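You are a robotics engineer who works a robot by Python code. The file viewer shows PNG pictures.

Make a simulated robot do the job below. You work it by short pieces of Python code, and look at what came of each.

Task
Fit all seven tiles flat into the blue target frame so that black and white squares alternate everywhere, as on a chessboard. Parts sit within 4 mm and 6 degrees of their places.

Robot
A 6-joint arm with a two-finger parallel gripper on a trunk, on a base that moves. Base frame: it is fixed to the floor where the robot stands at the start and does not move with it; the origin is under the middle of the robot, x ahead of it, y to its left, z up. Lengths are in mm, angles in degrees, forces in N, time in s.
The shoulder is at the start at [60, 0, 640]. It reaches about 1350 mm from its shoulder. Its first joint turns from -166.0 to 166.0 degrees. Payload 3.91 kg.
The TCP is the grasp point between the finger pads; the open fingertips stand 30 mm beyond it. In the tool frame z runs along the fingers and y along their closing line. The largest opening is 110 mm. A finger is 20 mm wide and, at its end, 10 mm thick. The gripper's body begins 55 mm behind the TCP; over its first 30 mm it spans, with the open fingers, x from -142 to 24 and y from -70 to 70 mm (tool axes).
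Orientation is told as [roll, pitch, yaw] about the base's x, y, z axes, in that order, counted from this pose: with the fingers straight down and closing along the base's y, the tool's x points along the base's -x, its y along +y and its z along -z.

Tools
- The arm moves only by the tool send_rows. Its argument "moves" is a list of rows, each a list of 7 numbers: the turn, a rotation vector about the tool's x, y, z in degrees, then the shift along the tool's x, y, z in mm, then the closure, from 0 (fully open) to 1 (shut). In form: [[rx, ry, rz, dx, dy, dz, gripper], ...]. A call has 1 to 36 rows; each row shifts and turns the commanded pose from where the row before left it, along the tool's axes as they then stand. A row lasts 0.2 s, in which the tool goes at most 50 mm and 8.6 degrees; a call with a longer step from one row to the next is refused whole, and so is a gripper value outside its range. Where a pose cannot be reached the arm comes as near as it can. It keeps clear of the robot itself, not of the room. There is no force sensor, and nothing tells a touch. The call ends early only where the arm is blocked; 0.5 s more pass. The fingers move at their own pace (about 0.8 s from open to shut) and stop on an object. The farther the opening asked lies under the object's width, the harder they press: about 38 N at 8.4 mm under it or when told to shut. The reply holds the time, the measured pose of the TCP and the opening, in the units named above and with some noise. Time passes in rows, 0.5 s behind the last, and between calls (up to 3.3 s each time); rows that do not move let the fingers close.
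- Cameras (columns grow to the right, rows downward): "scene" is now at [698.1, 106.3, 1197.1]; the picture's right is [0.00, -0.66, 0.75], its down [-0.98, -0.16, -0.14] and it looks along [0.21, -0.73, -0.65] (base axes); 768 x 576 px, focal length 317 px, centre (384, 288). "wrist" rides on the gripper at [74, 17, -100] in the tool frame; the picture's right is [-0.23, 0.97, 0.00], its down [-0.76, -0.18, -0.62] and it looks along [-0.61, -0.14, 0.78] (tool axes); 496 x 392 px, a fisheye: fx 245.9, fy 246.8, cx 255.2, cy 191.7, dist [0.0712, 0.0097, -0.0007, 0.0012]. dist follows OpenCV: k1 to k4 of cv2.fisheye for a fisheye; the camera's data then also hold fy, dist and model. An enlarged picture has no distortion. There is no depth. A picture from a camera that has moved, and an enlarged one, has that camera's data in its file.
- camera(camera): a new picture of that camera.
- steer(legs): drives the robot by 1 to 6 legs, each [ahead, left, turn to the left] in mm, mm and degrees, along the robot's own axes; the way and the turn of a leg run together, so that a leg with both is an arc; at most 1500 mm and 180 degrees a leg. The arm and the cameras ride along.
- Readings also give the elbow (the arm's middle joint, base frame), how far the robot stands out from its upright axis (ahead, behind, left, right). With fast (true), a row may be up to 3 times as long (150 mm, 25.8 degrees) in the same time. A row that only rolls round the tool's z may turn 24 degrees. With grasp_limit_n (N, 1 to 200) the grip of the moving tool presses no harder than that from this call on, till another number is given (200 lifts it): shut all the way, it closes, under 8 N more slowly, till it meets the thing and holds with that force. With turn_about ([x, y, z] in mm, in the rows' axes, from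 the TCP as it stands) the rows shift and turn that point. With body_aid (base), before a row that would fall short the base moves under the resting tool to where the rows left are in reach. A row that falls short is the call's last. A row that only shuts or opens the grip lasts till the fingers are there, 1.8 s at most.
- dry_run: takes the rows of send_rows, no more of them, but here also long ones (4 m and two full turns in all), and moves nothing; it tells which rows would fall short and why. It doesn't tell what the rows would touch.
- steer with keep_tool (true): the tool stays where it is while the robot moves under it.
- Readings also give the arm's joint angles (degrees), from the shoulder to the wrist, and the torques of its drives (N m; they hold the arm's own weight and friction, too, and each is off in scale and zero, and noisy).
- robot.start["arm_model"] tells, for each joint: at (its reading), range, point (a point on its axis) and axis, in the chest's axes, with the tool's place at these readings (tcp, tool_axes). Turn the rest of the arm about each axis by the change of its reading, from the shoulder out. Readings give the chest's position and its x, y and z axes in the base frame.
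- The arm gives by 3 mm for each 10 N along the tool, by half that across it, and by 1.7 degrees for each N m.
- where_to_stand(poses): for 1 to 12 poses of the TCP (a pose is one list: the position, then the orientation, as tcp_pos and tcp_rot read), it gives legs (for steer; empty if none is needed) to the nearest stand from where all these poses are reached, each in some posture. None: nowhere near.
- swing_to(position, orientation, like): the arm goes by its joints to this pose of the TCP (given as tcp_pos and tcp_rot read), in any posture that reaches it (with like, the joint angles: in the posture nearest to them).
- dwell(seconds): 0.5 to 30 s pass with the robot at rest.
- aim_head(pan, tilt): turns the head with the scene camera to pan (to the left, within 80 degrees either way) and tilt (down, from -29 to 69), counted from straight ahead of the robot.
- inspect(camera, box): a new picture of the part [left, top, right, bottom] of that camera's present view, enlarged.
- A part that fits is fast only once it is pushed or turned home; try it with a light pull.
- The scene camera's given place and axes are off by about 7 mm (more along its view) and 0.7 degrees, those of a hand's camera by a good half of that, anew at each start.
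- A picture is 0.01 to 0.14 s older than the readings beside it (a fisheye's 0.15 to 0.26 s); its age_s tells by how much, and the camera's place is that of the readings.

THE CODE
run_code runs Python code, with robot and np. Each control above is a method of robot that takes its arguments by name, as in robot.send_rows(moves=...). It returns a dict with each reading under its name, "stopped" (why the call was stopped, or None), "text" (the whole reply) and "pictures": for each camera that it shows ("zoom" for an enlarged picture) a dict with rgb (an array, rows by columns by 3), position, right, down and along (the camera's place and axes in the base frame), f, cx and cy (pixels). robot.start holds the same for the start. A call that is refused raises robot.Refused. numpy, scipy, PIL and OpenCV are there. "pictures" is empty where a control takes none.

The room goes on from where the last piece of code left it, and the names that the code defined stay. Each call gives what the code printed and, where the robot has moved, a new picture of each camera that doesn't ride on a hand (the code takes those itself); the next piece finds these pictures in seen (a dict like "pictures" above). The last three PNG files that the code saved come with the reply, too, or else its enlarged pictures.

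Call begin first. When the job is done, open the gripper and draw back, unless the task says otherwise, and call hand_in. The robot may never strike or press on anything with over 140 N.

Request:
begin()

```text
The code runs in /workdir/runs/start0.
t: 0.0
tcp_pos: [568.2, 173.5, 1126.4]
tcp_rot: [0.1, 0.1, 0.0]
opening: 110.1
joint angles: [-19.0, -5.1, 0.0, 89.5, 0.0, 95.5, 19.0]
joint torques: [-0.27, -18.59, -0.91, -21.41, -0.24, 0.02, -0.13]
elbow: [51.8, -0.3, 1233.9]
robot x, y, heading: [1.1, 2.6, -0.1]
stands out: [712.0, 305.0, 305.0, 305.0]
chest position: [62.7, -0.5, 639.2]
chest axes: [[1.0, 0.0, -0.0025], [0.0, 1.0, -0.0005], [0.0025, 0.0005, 1.0]]
head pan, tilt: [-48.6, -12.3]
at 0 s; pictures: scene
```

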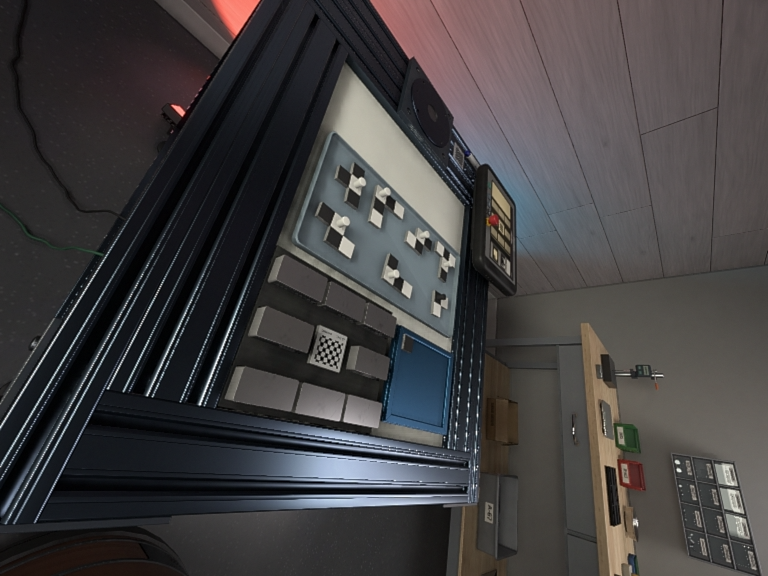

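```python
import json
for k,v in robot.start.items():
    if k!='pictures': print(k, v)
for k,p in robot.start['pictures'].items():
    print(k,{a:b for a,b in p.items() if a!='rgb'})
r=robot.camera(camera='wrist')
p=r['pictures']['wrist']
print({a:b for a,b in p.items() if a!='rgb'})
from PIL import Image
Image.fromarray(p['rgb']).save('w.png')
r=robot.inspect(camera='scene',box=[280,120,500,340])
z=r['pictures']['zoom']; print({a:b for a,b in z.items() if a!='rgb'}, z['rgb'].shape)
Image.fromarray(z['rgb']).save('z1.png')
r=robot.inspect(camera='scene',box=[280,280,480,460])
z=r['pictures']['zoom']
Image.fromarray(z['rgb']).save('z2.png')
```

```text
stopped None
text t: 0.0
tcp_pos: [568.2, 173.5, 1126.4]
tcp_rot: [0.1, 0.1, 0.0]
opening: 110.1
joint angles: [-19.0, -5.1, 0.0, 89.5, 0.0, 95.5, 19.0]
joint torques: [-0.27, -18.59, -0.91, -21.41, -0.24, 0.02, -0.13]
elbow: [51.8, -0.3, 1233.9]
robot x, y, heading: [1.1, 2.6, -0.1]
stands out: [712.0, 305.0, 305.0, 305.0]
chest position: [62.7, -0.5, 639.2]
chest axes: [[1.0, 0.0, -0.0025], [0.0, 1.0, -0.0005], [0.0025, 0.0005, 1.0]]
head pan, tilt: [-48.6, -12.3]
t 0.0
tcp_pos [568.2, 173.5, 1126.4]
tcp_rot [0.1, 0.1, 0.0]
opening 110.1
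joint angles [-19.0, -5.1, 0.0, 89.5, 0.0, 95.5, 19.0]
joint torques [-0.27, -18.59, -0.91, -21.41, -0.24, 0.02, -0.13]
elbow [51.8, -0.3, 1233.9]
robot x, y, heading [1.1, 2.6, -0.1]
stands out [712.0, 305.0, 305.0, 305.0]
chest position [62.7, -0.5, 639.2]
chest axes [[1.0, 0.0, -0.0025], [0.0, 1.0, -0.0005], [0.0025, 0.0005, 1.0]]
head pan, tilt [-48.6, -12.3]
arm_model {'at': [-18.99, -5.08, 0.0, 89.48, -0.04, 95.52, 18.98], 'range': [[-164.0, 164.0], [-84.0, 118.0], [0.0, 0.0], [2.0, 147.0], [-164.0, 164.0], [-115.0, 115.0], [-172.0, 172.0]], 'point': [[-1.2, -0.3, -149.3], [-1.6, -0.3, 0.7], [-16.9, -5.6, 177.8], [-9.2, -2.8, 595.2], [151.2, 52.4, 658.8], [501.2, 172.9, 696.1], [501.5, 172.9, 626.1]], 'axis': [[0.0025, 0.0005, -1.0], [-0.3253, 0.9456, -0.0003], [0.0, 0.0, 0.0], [-0.3253, 0.9456, -0.0003], [0.9408, 0.3237, 0.1002], [-0.3253, 0.9456, -0.001], [0.004, 0.0004, -1.0]], 'slides': [False, False, False, False, False, False, False], 'tcp': [502.1, 173.0, 491.1], 'tool_axes': [[-1.0, -0.0001, -0.004], [-0.0001, 1.0, 0.0004], [0.004, 0.0004, -1.0]]}
scene {'position': array([ 698.1,  106.3, 1197.1]), 'right': array([ 0.0008, -0.6609,  0.7505]), 'down': array([-0.9771, -0.1604, -0.1402]), 'along': array([ 0.213 , -0.7332, -0.6458]), 'f': 316.6, 'cx': 384.0, 'cy': 288.0, 'age_s': 0.03}
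wrist {'position': array([ 492.3,  191.1, 1227.5]), 'right': array([ 0.2281,  0.9737, -0.0034]), 'down': array([ 0.762 , -0.1764,  0.6231]), 'along': array([ 0.6061, -0.1447, -0.7821]), 'f': 245.9, 'cx': 255.2, 'cy': 191.7, 'fy': 246.8, 'dist': array([ 0.0712,  0.0097, -0.0007,  0.0012]), 'model': 'fisheye', 'age_s': 0.206}
{'position': array([ 492.3,  191.1, 1227.5]), 'right': array([ 0.2281,  0.9737, -0.0034]), 'down': array([ 0.762 , -0.1764,  0.6231]), 'along': array([ 0.6061, -0.1447, -0.7821]), 'f': 245.9, 'cx': 255.2, 'cy': 191.7, 'fy': 246.8, 'dist': array([ 0.0712,  0.0097, -0.0007,  0.0012]), 'model': 'fisheye', 'age_s': 0.206}
{'position': array([ 698.1,  106.3, 1197.1]), 'right': array([ 0.0008, -0.6609,  0.7505]), 'down': array([-0.9771, -0.1604, -0.1402]), 'along': array([ 0.213 , -0.7332, -0.6458]), 'f': 828.9, 'cx': 368.3, 'cy': 439.9, 'age_s': 0.03} (576, 768, 3)
at 0 s; pictures: w.png, z1.png, z2.png
```

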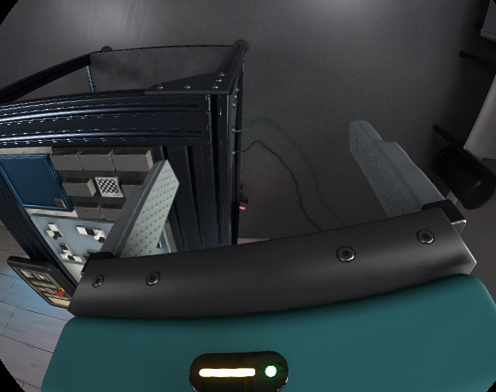

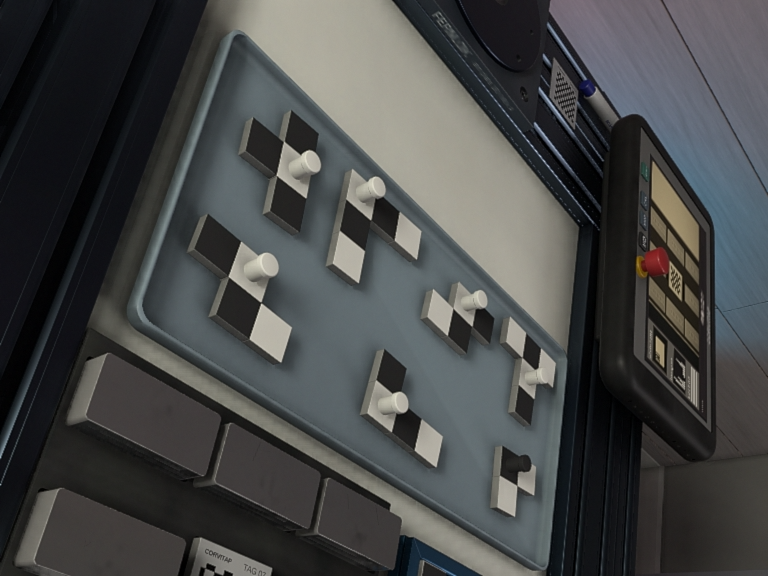

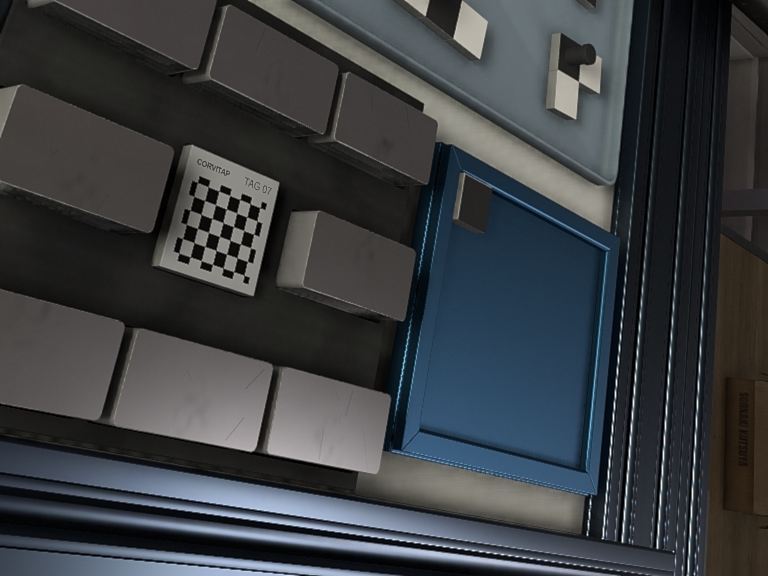

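```python
import cv2
from scipy.spatial.transform import Rotation as Rot
np.set_printoptions(precision=2,suppress=True,linewidth=150)
def camR(p): return np.array([p['right'],p['down'],p['along']]).T
def ray(p,uv):
    uv=np.atleast_2d(np.array(uv,float))
    if p.get('model')=='fisheye':
        K=np.array([[p['f'],0,p['cx']],[0,p['fy'],p['cy']],[0,0,1]])
        n=cv2.fisheye.undistortPoints(uv.reshape(-1,1,2),K,np.array(p['dist'],float)).reshape(-1,2)
    else:
        n=(uv-[p['cx'],p['cy']])/[p['f'],p.get('fy',p['f'])]
    d=np.c_[n,np.ones(len(n))]@camR(p).T
    return d/np.linalg.norm(d,axis=1)[:,None]
def proj(p,X):
    X=np.atleast_2d(X); c=(X-p['position'])@camR(p)
    if p.get('model')=='fisheye':
        r=np.hypot(c[:,0],c[:,1]); th=np.arctan2(r,c[:,2]); k=p['dist']
        td=th*(1+k[0]*th**2+k[1]*th**4+k[2]*th**6+k[3]*th**8)
        s=td/np.maximum(r,1e-9)
        return np.c_[p['f']*c[:,0]*s+p['cx'],p['fy']*c[:,1]*s+p['cy']]
    return np.c_[p['f']*c[:,0]/c[:,2]+p['cx'],p.get('fy',p['f'])*c[:,1]/c[:,2]+p['cy']]
def onz(p,uv,z):
    d=ray(p,uv); t=(z-p['position'][2])/d[:,2]
    return p['position']+d*t[:,None]
def tri(obs):
    A=np.zeros((3,3));b=np.zeros(3)
    for p,uv in obs:
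        d=ray(p,uv)[0]; M=np.eye(3)-np.outer(d,d); A+=M;b+=M@p['position']
    X=np.linalg.solve(A,b)
    return X,[float(np.linalg.norm(np.cross(X-p['position'],ray(p,uv)[0]))) for p,uv in obs]
S0=robot.start['pictures']['scene']; W0=p
print(tri([(S0,(328,348)),(W0,(108,187))]))
print(tri([(S0,(407,344)),(W0,(61,203))]))
print(tri([(S0,(493,220)),(W0,(62,292))]))
for z in (700,750,800):
    print(z); print(onz(S0,[(328,348),(407,344),(397,325),(452,355),(447,435),(383,421),(331,132),(292,240),(451,337),(462,253),(0,524),(480,503)],z))
```

```text
(array([ 709.33, -190.3 ,  835.29]), [4.847805958539617, 4.847805958539587])
(array([ 721.82, -377.29,  831.25]), [1.7375648621773314, 1.7375648621772006])
(array([1068.89, -705.17,  883.44]), [0.6024337535156369, 0.6024337535155182])
700
[[ 715.19 -292.99  700.  ]
 [ 730.56 -546.94  700.  ]
 [ 775.92 -507.1   700.  ]
 [ 704.28 -772.43  700.  ]
 [ 485.19 -725.09  700.  ]
 [ 559.27 -455.08  700.  ]
 [1189.51 -278.39  700.  ]
 [ 911.01 -198.6   700.  ]
 [ 758.63 -771.15  700.  ]
 [1056.6  -873.94  700.  ]
 [ 543.54   90.98  700.  ]
 [ 262.13 -903.05  700.  ]]
750
[[ 713.47 -252.83  750.  ]
 [ 727.3  -481.23  750.  ]
 [ 768.09 -445.4   750.  ]
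 [ 703.66 -684.05  750.  ]
 [ 506.61 -641.46  750.  ]
 [ 573.23 -398.61  750.  ]
 [1140.08 -239.7   750.  ]
 [ 889.6  -167.93  750.  ]
 [ 752.55 -682.9   750.  ]
 [1020.54 -775.34  750.  ]
 [ 559.08   92.52  750.  ]
 [ 305.99 -801.52  750.  ]]
800
[[ 711.75 -212.66  800.  ]
 [ 724.03 -415.53  800.  ]
 [ 760.27 -383.71  800.  ]
 [ 703.04 -595.66  800.  ]
 [ 528.02 -557.84  800.  ]
 [ 587.2  -342.15  800.  ]
 [1090.66 -201.    800.  ]
 [ 868.18 -137.26  800.  ]
 [ 746.46 -594.64  800.  ]
 [ 984.48 -676.75  800.  ]
 [ 574.63   94.06  800.  ]
 [ 349.84 -700.    800.  ]]
at 0 s; pictures: none, as the robot has not moved
```

```python
def info(p): return {a:b for a,b in p.items() if a!='rgb'}
r=robot.aim_head(pan=-48.6,tilt=-2)
print(r['text'])
print({k:info(v) for k,v in r['pictures'].items()})
print(robot.where_to_stand(poses=[[1000,-620,870,0,0,0],[1080,-230,870,0,0,0],[560,-400,870,0,0,0],[700,-560,870,0,0,0]])['text'])
```

```text
t: 1.1
tcp_pos: [568.3, 173.0, 1126.2]
tcp_rot: [0.0, 0.1, 0.0]
opening: 110.1
joint angles: [-18.9, -5.1, 0.0, 89.5, 0.0, 95.6, 18.9]
joint torques: [0.19, -18.24, -0.66, -21.59, -0.21, 0.11, -0.12]
elbow: [51.8, -0.3, 1233.9]
robot x, y, heading: [1.1, 2.6, -0.1]
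stands out: [698.0, 305.0, 305.0, 305.0]
chest position: [62.7, -0.5, 639.2]
chest axes: [[1.0, 0.0, -0.0025], [0.0, 1.0, -0.0005], [0.0025, 0.0005, 1.0]]
head pan, tilt: [-48.6, -1.9]
{}
legs: [[150.0, -225.0, 0.0]]
at 1 s; pictures: scene
```

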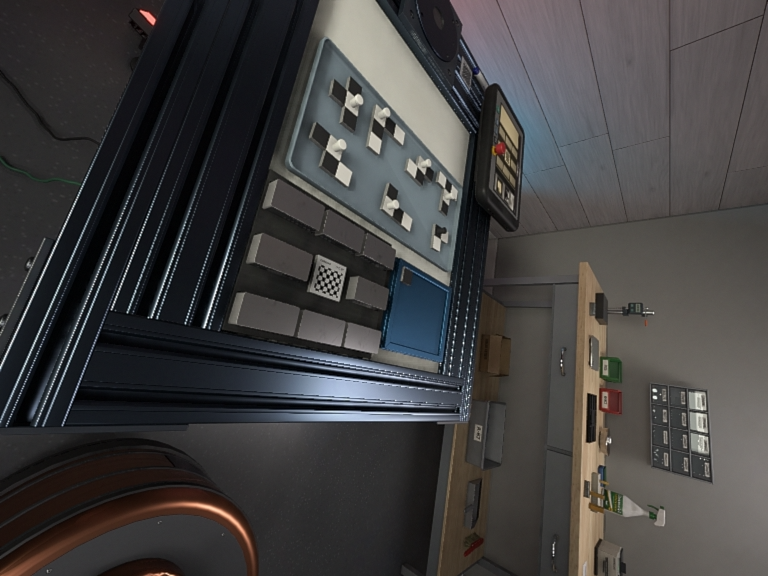

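```python
print(info(seen['scene']))
S1=seen['scene']
print(tri([(S0,(328,348)),(S1,(328,277))]))
print(r.keys())
```

```text
{'position': array([ 681.3,  100.9, 1192.4]), 'right': array([ 0.  , -0.66,  0.75]), 'down': array([-1.  , -0.03, -0.02]), 'along': array([ 0.03, -0.75, -0.66]), 'f': 316.6, 'cx': 384.0, 'cy': 288.0, 'age_s': 0.021}
(array([ 709.81, -167.32,  856.5 ]), [0.0338161413635384, 0.03381614136353492])
dict_keys(['stopped', 'text', 't', 'tcp_pos', 'tcp_rot', 'opening', 'joint angles', 'joint torques', 'elbow', 'robot x, y, heading', 'stands out', 'chest position', 'chest axes', 'head pan, tilt', 'pictures'])
at 1 s; pictures: none, as the robot has not moved
```

```python
R0=np.diag([-1.,1.,-1.])
def rpy2R(rpy): return Rot.from_euler('xyz',rpy,degrees=True).as_matrix()@R0
def R2rpy(R): return Rot.from_matrix(R@R0).as_euler('xyz',degrees=True)
st={'pos':np.array(r['tcp_pos'],float),'R':rpy2R(r['tcp_rot']),'g':0.0,'last':r}
def upd(r):
    st['last']=r
    st['pos']=np.array(r['tcp_pos'],float); st['R']=rpy2R(r['tcp_rot'])
def mkrows(p0,Ra,p1,Rb,g,step=40,astep=7.5,n=None):
    p1=np.array(p1,float)
    rv=Rot.from_matrix(Ra.T@Rb).as_rotvec()
    if n is None: n=int(max(1,np.ceil(np.linalg.norm(p1-p0)/step),np.ceil(np.degrees(np.linalg.norm(rv))/astep)))
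    rows=[];R=Ra.copy()
    for i in range(n):
        d=R.T@((p1-p0)/n)
        rows.append([*map(float,np.degrees(rv/n)),*map(float,d),float(g)])
        R=R@Rot.from_rotvec(rv/n).as_matrix()
    return rows
def brief(r):
    print('t',r['t'],'pos',r['tcp_pos'],'rot',r['tcp_rot'],'open',r['opening'],'J',r['joint angles'],'stopped',r['stopped'])
def goto(p,rpy=None,g=None,step=40,astep=7.5,quiet=False,**kw):
    Rb=st['R'] if rpy is None else rpy2R(rpy)
    if g is not None: st['g']=g
    rows=mkrows(st['pos'],st['R'],p,Rb,st['g'],step,astep)
    for i in range(0,len(rows),36):
        r=robot.send_rows(moves=rows[i:i+36],**kw); upd(r)
        if r['stopped']: print('STOPPED',r['text']); break
    if not quiet: brief(r)
    return r
def dry(p,rpy):
    rows=mkrows(st['pos'],st['R'],p,rpy2R(rpy),st['g'],60,10)
    return robot.dry_run(moves=rows)['text']
kn=onz(S0,[(360,182),(386,191),(345,221),(426,235),(452,263),(397,275),(443,298)],850); print(kn)
for k in kn: print(dry([k[0],k[1],900],[0,0,0]))
print(onz(S1,[(0,425),(200,423),(470,420)],815))
r=goto([620,-100,1126],[0,0,0])
print(r['text'])
print({k:info(v) for k,v in r['pictures'].items()})
```

```text
[[ 983.97 -226.85  850.  ]
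 [ 995.44 -293.1   850.  ]
 [ 903.68 -196.35  850.  ]
 [ 948.2  -420.9   850.  ]
 [ 910.91 -525.9   850.  ]
 [ 842.33 -323.14  850.  ]
 [ 822.07 -479.55  850.  ]]
every row is in reach
every row is in reach
every row is in reach
every row is in reach
every row is in reach
every row is in reach
every row is in reach
[[ 585.37  110.34  815.  ]
 [ 546.67  -28.    815.  ]
 [ 369.82 -662.92  815.  ]]
t 3.8 pos [618.3, -97.8, 1126.4] rot [0.1, 0.1, 0.0] open 110.1 J [10.0, -2.2, 0.0, 86.5, 0.0, 95.6, -10.0] stopped None
t: 3.8
tcp_pos: [618.3, -97.8, 1126.4]
tcp_rot: [0.1, 0.1, 0.0]
opening: 110.1
joint angles: [10.0, -2.2, 0.0, 86.5, 0.0, 95.6, -10.0]
joint torques: [-0.35, -21.35, -0.75, -21.34, -0.18, 0.05, -0.12]
elbow: [83.8, -4.7, 1232.8]
joints allow a turn about the tool's z of: [180.0, -160.0]
robot x, y, heading: [1.1, 2.6, -0.1]
stands out: [748.0, 305.0, 305.0, 305.0]
chest position: [62.8, -1.0, 639.2]
chest axes: [[1.0, -0.0001, -0.0027], [0.0001, 1.0, 0.0003], [0.0027, -0.0003, 1.0]]
head pan, tilt: [-48.6, -1.9]
{}
at 4 s; pictures: scene
```

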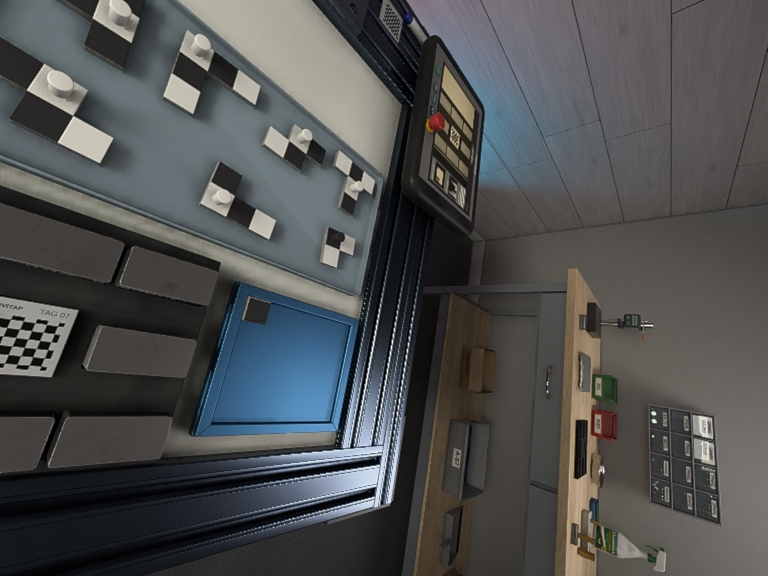

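```python
print(info(seen['scene']))
r=robot.aim_head(pan=0,tilt=0); upd(r)
r=robot.camera(camera='scene'); P=r['pictures']['scene']; print(info(P)); print(r['text'])
print('in tool', st['R'].T@(P['position']-st['pos']), st['R'].T@camR(P))
r=goto([680,-370,1126],[0,0,0])
r=robot.camera(camera='wrist'); Image.fromarray(r['pictures']['wrist']['rgb']).save('w.png')
```

```text
{'position': array([ 731.6, -171.3, 1192.6]), 'right': array([ 0.  , -0.66,  0.75]), 'down': array([-1.  , -0.03, -0.02]), 'along': array([ 0.03, -0.75, -0.66]), 'f': 316.6, 'cx': 384.0, 'cy': 288.0, 'age_s': 0.022}
{'position': array([ 728.5,  -98.2, 1158.7]), 'right': array([ 0., -1., -0.]), 'down': array([-1., -0.,  0.]), 'along': array([-0.,  0., -1.]), 'f': 316.6, 'cx': 384.0, 'cy': 288.0, 'age_s': 0.032}
taken
in tool [-110.04   -0.44  -32.59] [[-0.  1. -0.]
 [-1. -0. -0.]
 [-0.  0.  1.]]
t 7.3 pos [679.8, -371.4, 1130.9] rot [0.2, 0.1, 0.0] open 110.1 J [31.0, 13.6, 0.0, 67.1, 0.1, 99.1, -31.0] stopped None
at 7 s; pictures: scene, w.png
```

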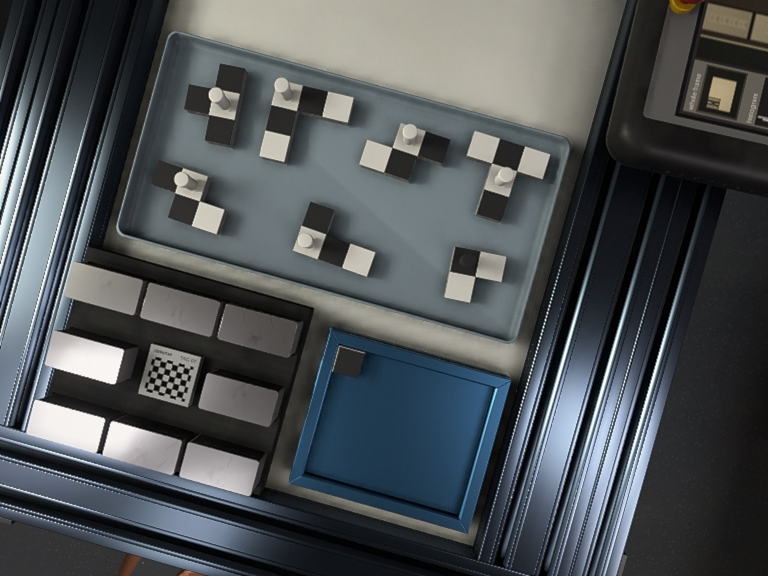

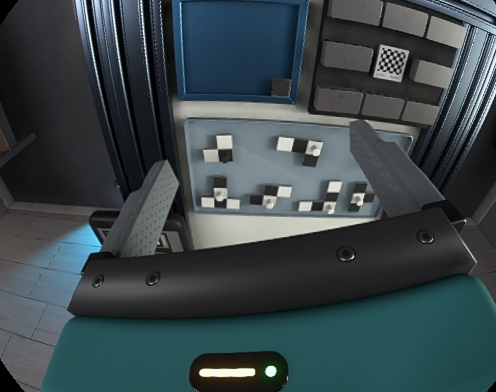

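```python
for i in range(4):
    r=robot.dwell(seconds=0.5); brief(r)
upd(r)
def zoom(box,cam='scene',name=None):
    r=robot.inspect(camera=cam,box=[float(b) for b in box]); z=r['pictures']['zoom']
    z['reading']={k:v for k,v in r.items() if k not in('pictures',)}
    if name: Image.fromarray(z['rgb']).save(name)
    return z
za=zoom([120,30,400,240],name='za.png'); zb=zoom([280,100,580,325],name='zb.png'); zc=zoom([260,315,560,540],name='zc.png')
print(info(za))
```

```text
t 7.8 pos [678.7, -371.1, 1130.8] rot [0.1, 0.1, 0.0] open 110.1 J [30.9, 13.6, 0.0, 67.2, 0.0, 99.1, -31.0] stopped None
t 8.3 pos [678.7, -371.0, 1130.7] rot [0.1, 0.1, 0.0] open 110.1 J [30.9, 13.6, 0.0, 67.2, 0.0, 99.1, -31.0] stopped None
t 8.8 pos [678.7, -371.0, 1130.7] rot [0.1, 0.1, 0.0] open 110.1 J [30.9, 13.6, 0.0, 67.2, 0.0, 99.1, -31.0] stopped None
t 9.3 pos [678.7, -371.0, 1130.7] rot [0.1, 0.1, 0.0] open 110.1 J [30.9, 13.6, 0.0, 67.2, 0.0, 99.1, -31.0] stopped None
{'position': array([ 789.7, -370.7, 1161.4]), 'right': array([ 0., -1., -0.]), 'down': array([-1., -0.,  0.]), 'along': array([-0.,  0., -1.]), 'f': 868.3, 'cx': 724.1, 'cy': 707.7, 'age_s': 0.018, 'reading': {'stopped': None, 'text': '2.74 times; it has an f, cx and cy of its own', '2.74 times; it has an f, cx and cy of its own': ''}}
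at 9 s; pictures: scene, za.png, zb.png, zc.png
```

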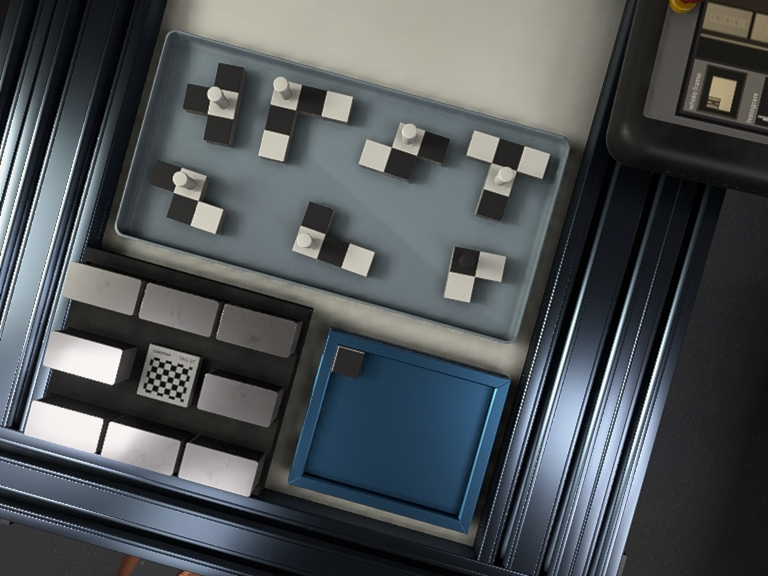

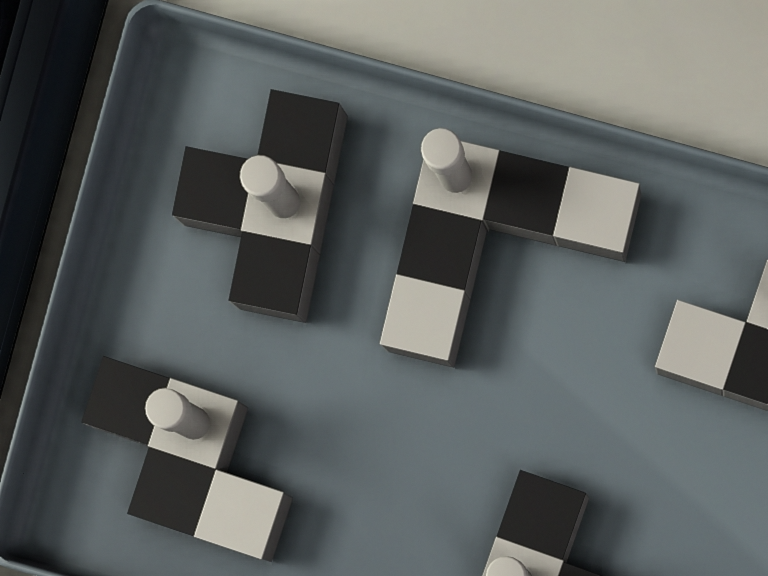

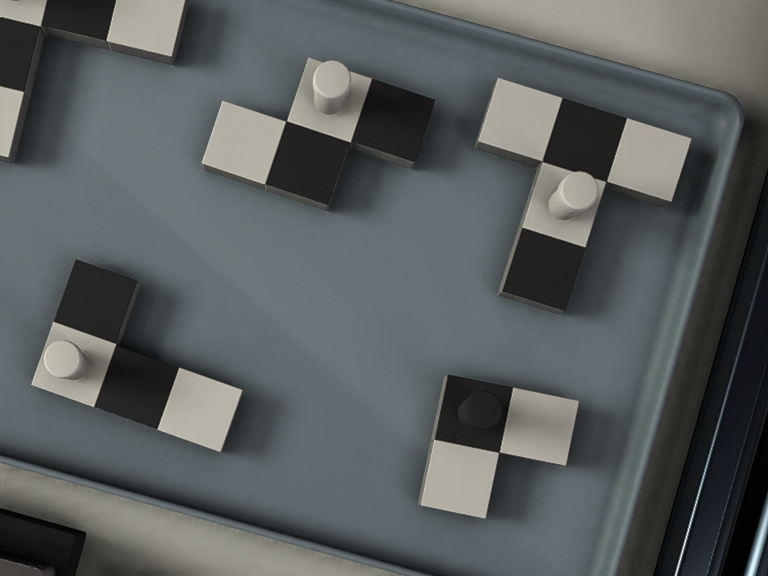

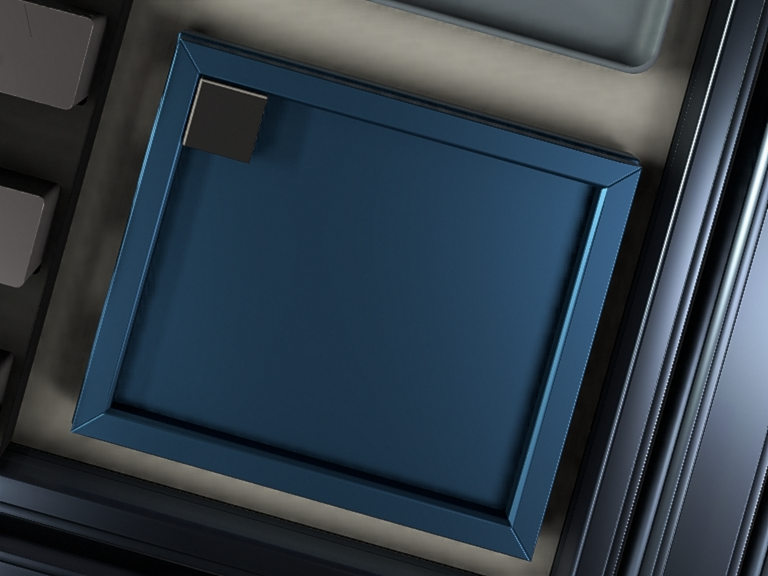

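```python
tiles={'A':([(0,0),(0,-1),(0,1),(-1,0)],'W'),
'B':([(0,0),(1,0),(2,0),(0,1),(0,2)],'W'),
'C':([(0,0),(1,0),(0,1),(-1,1)],'W'),
'D':([(0,0),(0,1),(0,-1),(-1,-1),(1,-1)],'W'),
'E':([(0,0),(-1,0),(0,1),(1,1)],'W'),
'F':([(0,0),(0,-1),(1,0),(2,0)],'W'),
'G':([(0,0),(1,0),(0,1)],'B')}
def rotc(c,k):
    for _ in range(k%4): c=[(-y,x) for x,y in c]   # clockwise in the picture
    return c
pl={}
for n,(c,col) in tiles.items():
    pl[n]=[]
    for k in range(4):
        for x in range(6):
            for y in range(5):
                if ((x+y)%2==0)!=(col=='B'): continue
                cells=[(x+a,y+b) for a,b in rotc(c,k)]
                if all(0<=a<6 and 0<=b<5 and (a,b)!=(0,0) for a,b in cells): pl[n].append((k,x,y,frozenset(cells)))
sols=[]
def rec(used,left,cur):
    if not left: sols.append(dict(cur)); return
    e=next((x,y) for y in range(5) for x in range(6) if (x,y) not in used)
    for n in left:
        for q in pl[n]:
            if e in q[3] and not(q[3]&used): rec(used|q[3],left-{n},cur+[(n,q)])
rec(frozenset([(0,0)]),frozenset(tiles),[])
print(len(sols))
for s in sols:
    g=[['#']*6 for _ in range(5)]
    for n,q in s.items():
        for a,b in q[3]: g[b][a]=n.lower()
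        g[q[2]][q[1]]=n
    print('\n'.join(' '.join(x) for x in g)); print({n:q[:3] for n,q in sorted(s.items())}); print()
```

```text
1
# e e f f F
g G E e d f
a g d D d b
A a C c d b
a c c b b B
{'A': (2, 0, 3), 'B': (2, 5, 4), 'C': (0, 2, 3), 'D': (1, 3, 2), 'E': (2, 2, 1), 'F': (2, 5, 0), 'G': (1, 1, 1)}
at 9 s; pictures: none, as the robot has not moved
```

```python
sol=sols[0]
Ptop=seen['scene']
zt=zoom([120,335,220,415],name='zt.png')
r=robot.aim_head(pan=0,tilt=25); upd(r); print(r['text'])
r=robot.camera(camera='scene'); P=r['pictures']['scene']; print(info(P))
print('in tool', st['R'].T@(P['position']-st['pos']), st['R'].T@camR(P))
```

```text
t: 10.6
tcp_pos: [678.7, -371.0, 1130.7]
tcp_rot: [0.1, 0.1, 0.0]
opening: 110.1
joint angles: [30.9, 13.6, 0.0, 67.2, 0.0, 99.1, -31.0]
joint torques: [0.15, -37.16, -0.71, -21.0, -0.1, 0.12, -0.2]
elbow: [214.6, -95.9, 1203.5]
robot x, y, heading: [1.1, 2.6, -0.1]
stands out: [793.0, 305.0, 305.0, 441.0]
chest position: [62.7, -0.5, 640.5]
chest axes: [[1.0, 0.0, -0.0037], [0.0, 1.0, 0.0016], [0.0037, -0.0016, 1.0]]
head pan, tilt: [0.1, 24.9]
{'position': array([ 745.9, -370.7, 1160. ]), 'right': array([ 0., -1., -0.]), 'down': array([-0.91, -0.  ,  0.42]), 'along': array([-0.42,  0.  , -0.91]), 'f': 316.6, 'cx': 384.0, 'cy': 288.0, 'age_s': 0.047}
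in tool [-67.15   0.35 -29.42] [[-0.    0.91  0.42]
 [-1.    0.   -0.  ]
 [-0.   -0.42  0.91]]
at 11 s; pictures: scene, zt.png
```

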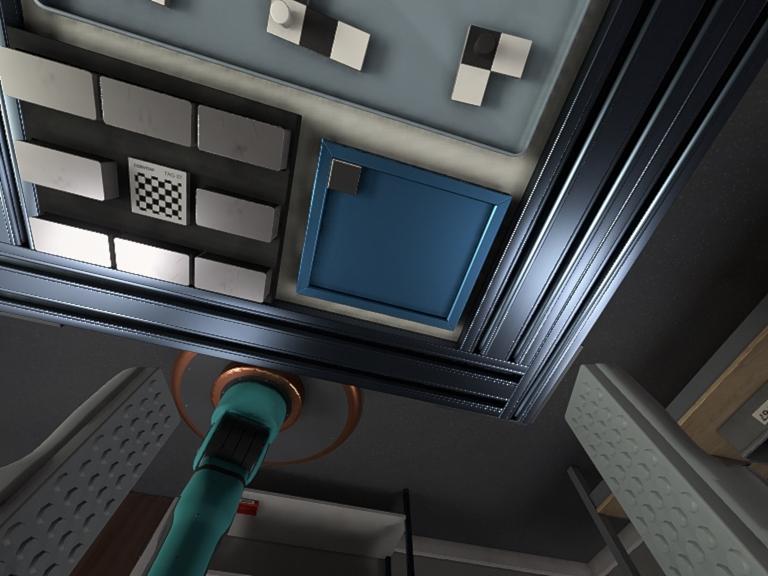

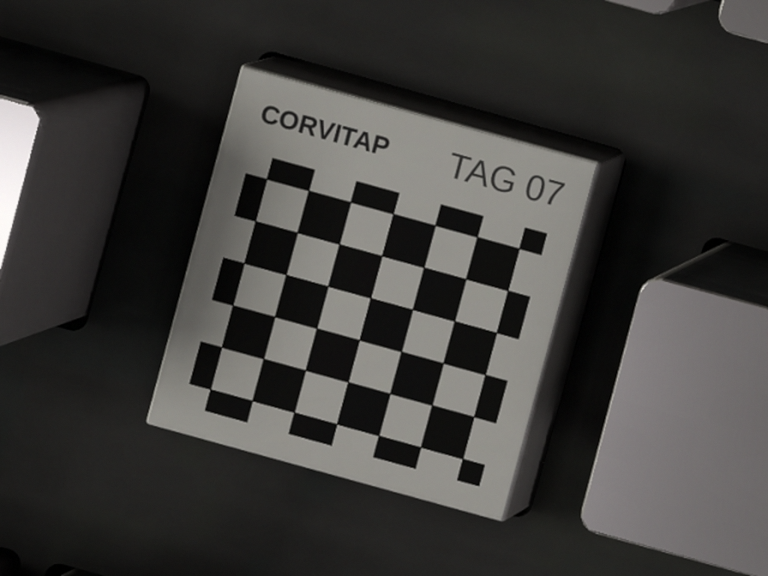

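```python
import pickle,time
def settle(s=0.5):
    r=robot.dwell(seconds=s); upd(r); return r
def gotoc(p,rpy,g=None,step=40,astep=7.5,tol=0.4,it=2,**kw):
    r=goto(p,rpy,g,step,astep,quiet=True,**kw)
    if r['stopped']: return r
    r=settle()
    for i in range(it):
        e=np.linalg.norm(st['pos']-np.array(p)); ea=np.degrees(np.linalg.norm(Rot.from_matrix(st['R'].T@rpy2R(rpy)).as_rotvec()))
        if e<tol and ea<0.2: break
        r=goto(p,rpy,None,step,astep,quiet=True)
        if r['stopped']: return r
        r=settle()
    brief(r); return r
def pinproj(P,X):
    c=(np.atleast_2d(X)-P['position'])@camR(P)
    return np.c_[P['f']*c[:,0]/c[:,2]+P['cx'],P.get('fy',P['f'])*c[:,1]/c[:,2]+P['cy']]
def shot(cam):
    r=robot.camera(camera=cam); return r['pictures'][cam]
def zoomat(cam,X,half,name=None,P=None):
    if P is None: P=shot(cam)
    X=np.array(X,float)
    pts=X+np.array([[half,half,0],[half,-half,0],[-half,half,0],[-half,-half,0]])
    uv=proj(P,pts); H,W=P['rgb'].shape[:2]
    box=[max(0,uv[:,0].min()),max(0,uv[:,1].min()),min(W,uv[:,0].max()),min(H,uv[:,1].max())]
    z=zoom(np.round(box),cam,name); z['cam']=cam; z['tpos']=st['pos'].copy(); z['tR']=st['R'].copy(); z['full']=P
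    return z
def findtag(z):
    g=cv2.cvtColor(z['rgb'],cv2.COLOR_RGB2GRAY)
    ok,c=cv2.findChessboardCornersSB(g,(7,6),flags=cv2.CALIB_CB_ACCURACY|cv2.CALIB_CB_NORMALIZE_IMAGE)
    return c.reshape(-1,2) if ok else None
print(findtag(zt) is not None)
TAG=np.array([709,-175,830.])
cal=[]
def calview(p,rpy):
    gotoc(p,rpy,it=0)
    for cam in('scene','wrist'):
        z=zoomat(cam,TAG,42,name=cam+'.png'); z['c']=findtag(z); cal.append(z)
        print(cam,z['c'] is not None, z['rgb'].shape, z['f'], z['cx'],z['cy'])
calview([700,-180,1050],[0,0,-14])
print(info({k:v for k,v in cal[-1].items() if k not in('full','c')}))
print(info(cal[-1]['full']))
```

```text
True
t 12.9 pos [701.7, -180.7, 1047.5] rot [0.1, -0.1, -13.8] open 110.1 J [15.8, 6.7, 0.0, 84.8, 0.1, 88.2, -2.0] stopped None
scene True (576, 768, 3) 1435.8 436.2 585.1
wrist True (496, 496, 3) 1193.4 218.1 829.8
{'position': array([ 635.1, -147.2, 1146.8]), 'right': array([0.45, 0.89, 0.  ]), 'down': array([ 0.7 , -0.36,  0.62]), 'along': array([ 0.56, -0.28, -0.78]), 'f': 1193.4, 'cx': 218.1, 'cy': 829.8, 'age_s': 0.179, 'reading': {'stopped': None, 'text': '4.85 times; it has an f, cx and cy of its own', '4.85 times; it has an f, cx and cy of its own': ''}, 'cam': 'wrist', 'tpos': array([ 701.7, -180.7, 1047.5]), 'tR': array([[-0.97,  0.24,  0.  ],
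       [ 0.24,  0.97,  0.  ],
       [-0.  ,  0.  , -1.  ]])}
{'position': array([ 635.1, -147.2, 1146.8]), 'right': array([0.45, 0.89, 0.  ]), 'down': array([ 0.7 , -0.36,  0.62]), 'along': array([ 0.56, -0.28, -0.78]), 'f': 245.9, 'cx': 255.2, 'cy': 191.7, 'fy': 246.8, 'dist': array([ 0.07,  0.01, -0.  ,  0.  ]), 'model': 'fisheye', 'age_s': 0.179}
at 13 s; pictures: scene, scene.png, wrist.png
```

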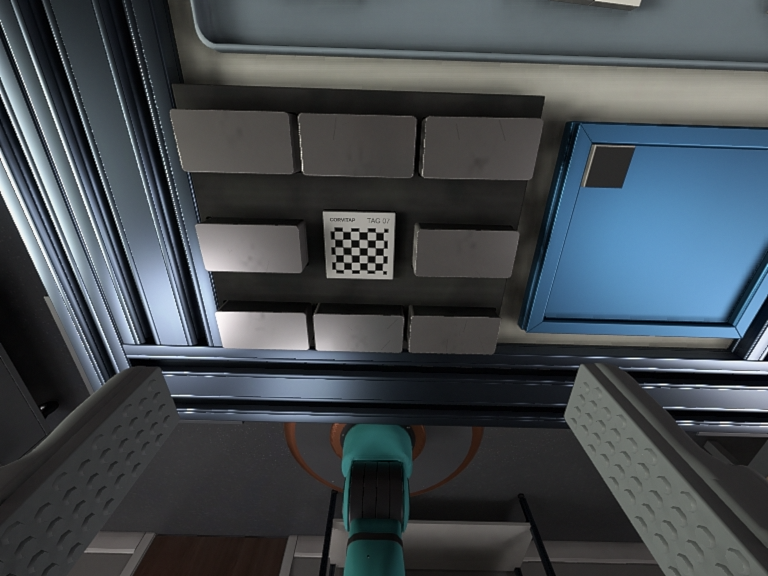

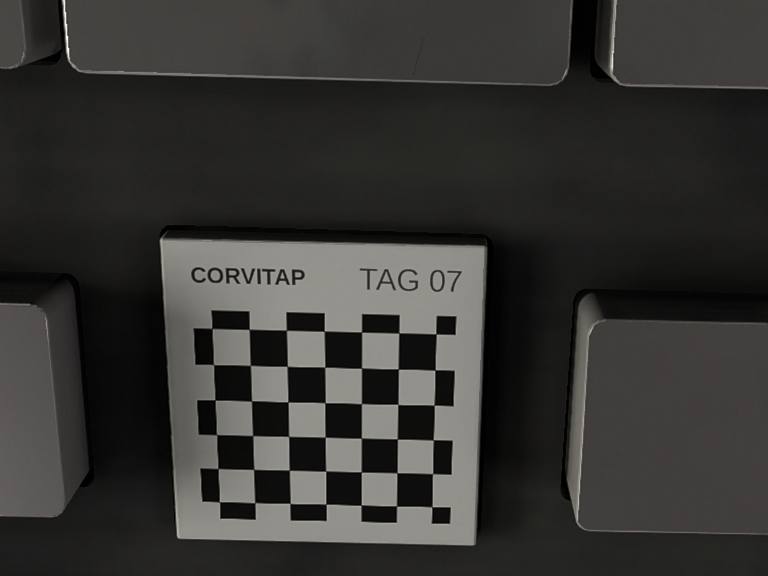

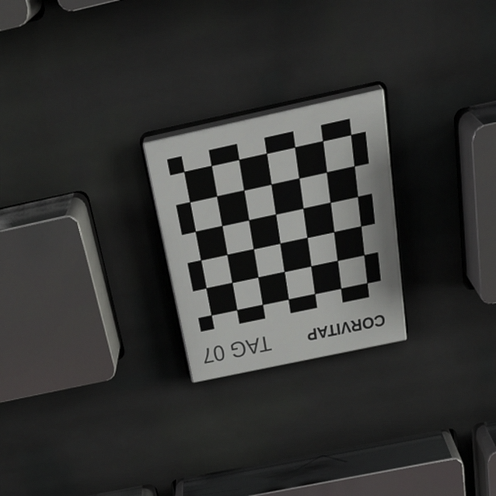

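```python
TAG=np.array([697,-180,835.])
for p_,rp in [([720,-170,960],[0,0,-14]),([660,-240,970],[0,0,-14]),([680,-110,980],[0,0,30]),([700,-180,960],[0,0,76]),([740,-230,1030],[0,0,120]),
              ([700,-180,1000],[15,0,20]),([700,-180,1000],[0,15,-40]),([700,-180,960],[0,0,-104]),([680,-150,1030],[-12,-8,-140]),([700,-180,970],[0,0,-170])]:
    # turn by way of yaw 0, in steps under 90 degrees
    cy=R2rpy(st['R'])[2]
    if abs(rp[2]-cy)>100: goto(st['pos'],[0,0,(rp[2]+cy)/2],quiet=True)
    calview(p_,rp)
```

```text
t 14.7 pos [720.4, -171.6, 961.4] rot [0.1, 0.1, -14.3] open 110.1 J [14.6, 8.2, 0.0, 92.0, 0.1, 79.7, -0.3] stopped None
scene True (576, 768, 3) 1125.6 311.1 241.8
wrist True (496, 496, 3) 829.3 335.9 658.1
t 16.3 pos [659.0, -240.0, 967.2] rot [-0.5, -0.4, -13.8] open 110.1 J [21.7, 4.5, 0.0, 95.7, -0.3, 79.2, -7.8] stopped None
scene True (576, 768, 3) 944.8 788.4 483.5
wrist False (496, 496, 3) 982.8 -52.9 626.8
t 18.6 pos [680.4, -109.8, 980.6] rot [0.0, 0.1, 30.0] open 110.1 J [10.0, 3.2, 0.0, 95.9, 0.0, 80.9, -40.0] stopped None
scene True (576, 768, 3) 1085.4 -10.3 294.9
wrist True (496, 496, 3) 1049.3 573.5 718.8
t 21.0 pos [700.7, -179.7, 961.4] rot [0.0, -0.5, 75.7] open 110.1 J [15.8, 6.7, 0.0, 93.8, 0.5, 79.3, -91.5] stopped None
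scene True (576, 768, 3) 1042.0 428.4 342.3
wrist True (496, 496, 3) 908.5 246.4 632.8
t 23.1 pos [739.4, -230.5, 1029.2] rot [0.1, 0.1, 119.9] open 110.1 J [18.7, 11.6, 0.0, 80.4, -0.1, 87.7, -138.6] stopped None
scene True (576, 768, 3) 921.0 429.1 744.7
wrist True (496, 496, 3) 1422.3 115.9 621.0
t 26.9 pos [701.0, -178.3, 999.8] rot [15.1, 0.4, 20.3] open 110.1 J [19.1, 9.7, 0.0, 86.7, 11.3, 93.3, -39.7] stopped None
scene True (576, 768, 3) 1085.4 118.3 404.6
wrist False (496, 496, 3) 1328.6 474.6 788.5
t 29.7 pos [700.0, -179.9, 999.4] rot [0.2, 14.6, -39.9] open 110.1 J [17.5, 11.0, 0.0, 85.0, 5.7, 97.3, 22.4] stopped None
scene True (576, 768, 3) 893.9 379.8 618.4
wrist True (496, 496, 3) 1099.7 209.4 561.3
t 32.6 pos [699.4, -182.0, 961.8] rot [-0.1, 0.1, -104.0] open 110.1 J [15.8, 6.5, 0.0, 93.9, 0.0, 79.4, 88.2] stopped None
scene True (576, 768, 3) 1030.2 397.0 354.7
wrist True (496, 496, 3) 918.4 261.8 630.4
t 34.8 pos [680.2, -147.7, 1030.0] rot [-12.2, -8.2, -139.9] open 110.1 J [13.7, 8.8, 0.0, 84.6, 0.7, 101.0, 127.2] stopped None
scene True (576, 768, 3) 1146.9 771.6 365.9
wrist True (496, 496, 3) 843.1 -26.2 806.0
t 36.9 pos [699.7, -180.4, 969.2] rot [0.2, 0.3, -170.0] open 110.1 J [15.7, 6.5, 0.0, 93.2, -0.1, 79.9, 154.3] stopped None
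scene True (576, 768, 3) 1098.5 349.3 399.0
wrist True (496, 496, 3) 1213.5 265.4 717.5
at 37 s; pictures: scene, scene.png, wrist.png
```

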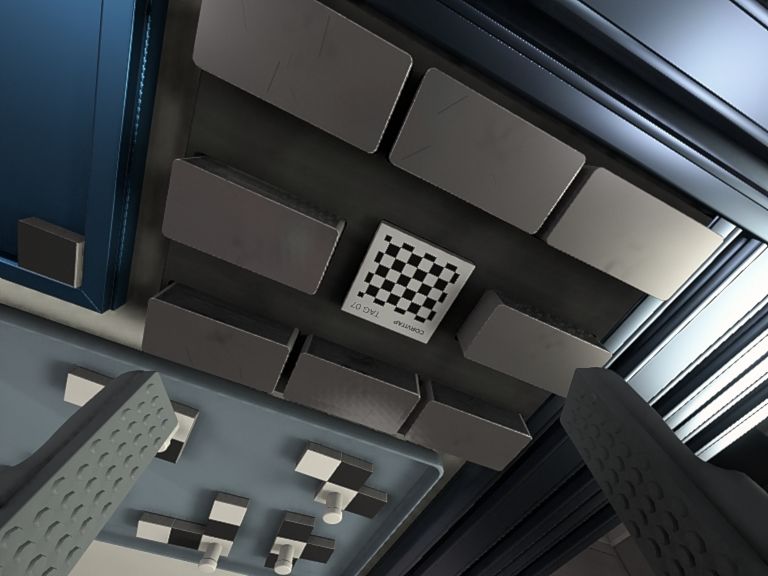

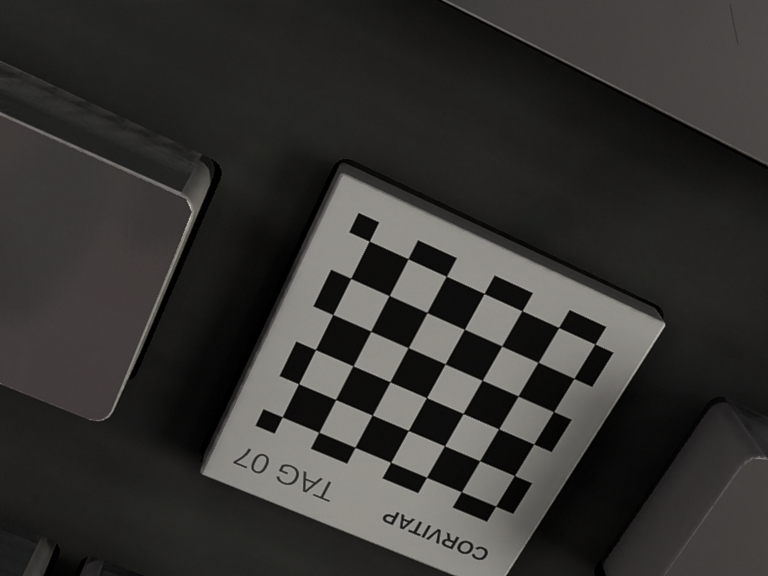

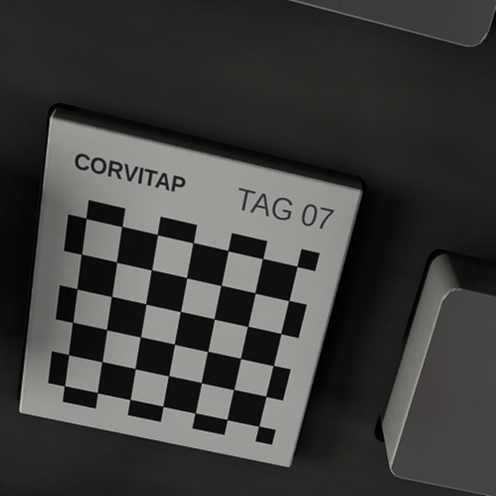

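```python
from scipy.optimize import least_squares
def corr(P,d):
    Q=dict(P); R=camR(P); Q['position']=P['position']+R@d[:3]
    R=R@Rot.from_rotvec(np.radians(d[3:6])).as_matrix()
    Q['right'],Q['down'],Q['along']=R.T
    if len(d)>6:
        Q['f']=P['f']*(1+d[6]/100)
        if 'fy' in P: Q['fy']=P['fy']*(1+d[6]/100)
    return Q
grid=np.array([[i-3,j-2.5,0] for j in range(6) for i in range(7)],float)
views=[z for z in cal if z['c'] is not None]
th=np.radians(-14); eu=np.array([np.sin(th),-np.cos(th),0]); ev=np.array([-np.cos(th),-np.sin(th),0])
for z in views:
    X=onz(z,z['c']+0.5,835); G=X.reshape(6,7,3); C=(z['c']+0.5).reshape(6,7,2)
    if (G[:,-1]-G[:,0]).mean(0)@eu<0: C=C[:,::-1]
    if (G[-1]-G[0]).mean(0)@ev<0: C=C[::-1]
    z['uv']=C.reshape(-1,2)
def tagpts(x):
    R=Rot.from_rotvec(np.radians(x[3:6])).as_matrix()
    return x[:3]+(np.outer(grid[:,0]*x[6],eu)+np.outer(grid[:,1]*x[7],ev))@R.T
def res(x,usef=False):
    X=tagpts(x); out=[]
    for z in views:
        d=x[8:15] if z['cam']=='scene' else x[15:22]
        Q=corr(z,d if usef else d[:6])
        out.append(((proj(Q,X)-z['uv'])/z['f']*np.linalg.norm(X.mean(0)-z['position'])).ravel())
    return np.concatenate(out+[x[[14,21]]*1e-3])
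for usef in (True,False):
    x0=np.r_[TAG,0,0,0,6,6,np.zeros(14)]
    s=least_squares(res,x0,args=(usef,)); x=s.x
    print('tag',x[:8],'\nscene',x[8:15],'\nwrist',x[15:22],'rms mm',np.sqrt(np.mean(s.fun**2)))
    for z,e in zip(views,s.fun[:-2].reshape(len(views),-1,2)): print(z['cam'],z['tpos'],e.mean(0),e.std(0))
DS=x[8:14].copy(); DW=x[15:21].copy()
for z in views: print(z['cam'],z['tR'].T@(z['position']-z['tpos']), Rot.from_matrix(z['tR'].T@camR(z)).as_euler('zyx',degrees=True))
```

```text
tag [ 696.86 -164.32  864.77   -0.24   -0.52   -2.07    5.86    5.86] 
scene [ 5.06  6.02 -9.21  0.07 -0.33  0.43  2.22] 
wrist [-2.35  4.39 -3.33  0.53  0.    0.65  2.64] rms mm 0.5086274017461557
scene [ 701.7 -180.7 1047.5] [-0.03  0.63] [0.11 0.11]
wrist [ 701.7 -180.7 1047.5] [0.3 0.3] [0.1 0.1]
scene [ 720.4 -171.6  961.4] [-0.03  0.37] [0.07 0.09]
wrist [ 720.4 -171.6  961.4] [0.11 0.78] [0.13 0.11]
scene [ 659.  -240.   967.2] [0.32 0.2 ] [0.12 0.1 ]
scene [ 680.4 -109.8  980.6] [-0.41  0.39] [0.09 0.12]
wrist [ 680.4 -109.8  980.6] [-0.79  0.22] [0.08 0.13]
scene [ 700.7 -179.7  961.4] [-0.56 -0.27] [0.08 0.11]
wrist [ 700.7 -179.7  961.4] [-0.92  0.17] [0.13 0.13]
scene [ 739.4 -230.5 1029.2] [-0.32 -0.68] [0.09 0.12]
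wrist [ 739.4 -230.5 1029.2] [-0.02 -0.52] [0.12 0.16]
scene [ 701.  -178.3  999.8] [-0.35  0.4 ] [0.05 0.09]
scene [ 700.  -179.9  999.4] [0.36 0.39] [0.06 0.06]
wrist [ 700.  -179.9  999.4] [0.52 0.8 ] [0.13 0.1 ]
scene [ 699.4 -182.   961.8] [ 0.63 -0.2 ] [0.11 0.07]
wrist [ 699.4 -182.   961.8] [ 0.96 -1.14] [0.1  0.14]
scene [ 680.2 -147.7 1030. ] [ 0.13 -0.45] [0.16 0.16]
wrist [ 680.2 -147.7 1030. ] [-0.22 -0.2 ] [0.16 0.23]
scene [ 699.7 -180.4  969.2] [ 0.27 -0.73] [0.08 0.14]
wrist [ 699.7 -180.4  969.2] [ 0.1  -0.43] [0.08 0.1 ]
tag [ 696.85 -164.34  864.76   -0.13   -0.44   -2.07    5.86    5.85] 
scene [ 4.67  5.73 -5.64 -0.03 -0.21  0.43  0.  ] 
wrist [-2.11  2.9   1.67  0.14 -0.06  0.63  0.  ] rms mm 0.5175746662159733
scene [ 701.7 -180.7 1047.5] [-0.01  0.68] [0.08 0.08]
wrist [ 701.7 -180.7 1047.5] [0.3  0.48] [0.11 0.1 ]
scene [ 720.4 -171.6  961.4] [0.03 0.38] [0.08 0.07]
wrist [ 720.4 -171.6  961.4] [0.05 0.66] [0.1  0.07]
scene [ 659.  -240.   967.2] [0.08 0.17] [0.07 0.09]
scene [ 680.4 -109.8  980.6] [-0.51  0.37] [0.09 0.09]
wrist [ 680.4 -109.8  980.6] [-0.74  0.25] [0.08 0.11]
scene [ 700.7 -179.7  961.4] [-0.53 -0.26] [0.08 0.11]
wrist [ 700.7 -179.7  961.4] [-0.91  0.21] [0.12 0.12]
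scene [ 739.4 -230.5 1029.2] [-0.35 -0.6 ] [0.08 0.12]
wrist [ 739.4 -230.5 1029.2] [-0.09 -0.7 ] [0.07 0.11]
scene [ 701.  -178.3  999.8] [-0.39  0.43] [0.06 0.08]
scene [ 700.  -179.9  999.4] [0.41 0.4 ] [0.07 0.06]
wrist [ 700.  -179.9  999.4] [0.48 0.9 ] [0.12 0.1 ]
scene [ 699.4 -182.   961.8] [ 0.69 -0.22] [0.12 0.07]
wrist [ 699.4 -182.   961.8] [ 0.93 -1.16] [0.08 0.08]
scene [ 680.2 -147.7 1030. ] [ 0.33 -0.57] [0.12 0.11]
wrist [ 680.2 -147.7 1030. ] [-0.14 -0.28] [0.12 0.15]
scene [ 699.7 -180.4  969.2] [ 0.29 -0.75] [0.09 0.13]
wrist [ 699.7 -180.4  969.2] [ 0.14 -0.36] [0.09 0.1 ]
scene [-67.53   0.36 -30.28] [-89.99  24.83  -0.06]
wrist [ 72.49  16.82 -99.4 ] [106.69 -37.36  10.35]
scene [-65.58   0.89 -29.51] [-90.    24.82  -0.04]
wrist [ 75.    17.63 -98.14] [106.54 -37.37  10.23]
scene [-66.39   1.16 -30.65] [-90.02  24.93  -0.17]
scene [-66.75   0.11 -31.12] [-89.98  24.84  -0.11]
wrist [  72.89   17.85 -100.87] [106.53 -37.36  10.15]
scene [-67.14   0.02 -30.42] [-89.98  24.91  -0.03]
wrist [ 73.56  18.28 -99.35] [106.67 -37.29  10.34]
scene [-66.15  -0.76 -30.82] [-90.05  24.86  -0.01]
wrist [ 73.48  16.72 -99.84] [106.46 -37.42  10.16]
scene [-66.12  -0.24 -31.1 ] [-90.    24.87   0.06]
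scene [-66.23  -0.64 -31.62] [-90.03  24.9   -0.01]
wrist [  74.35   15.94 -100.24] [106.59 -37.33  10.26]
scene [-65.5   -0.92 -30.31] [-89.96  24.72  -0.05]
wrist [  73.97   15.54 -100.3 ] [106.71 -37.43  10.34]
scene [-66.29   0.68 -30.79] [-89.92  24.84  -0.06]
wrist [  73.67   17.77 -100.71] [106.74 -37.34  10.43]
scene [-66.03   0.01 -31.15] [-89.97  24.77  -0.05]
wrist [  74.45   17.65 -100.65] [106.67 -37.54  10.28]
at 37 s; pictures: none, as the robot has not moved
```

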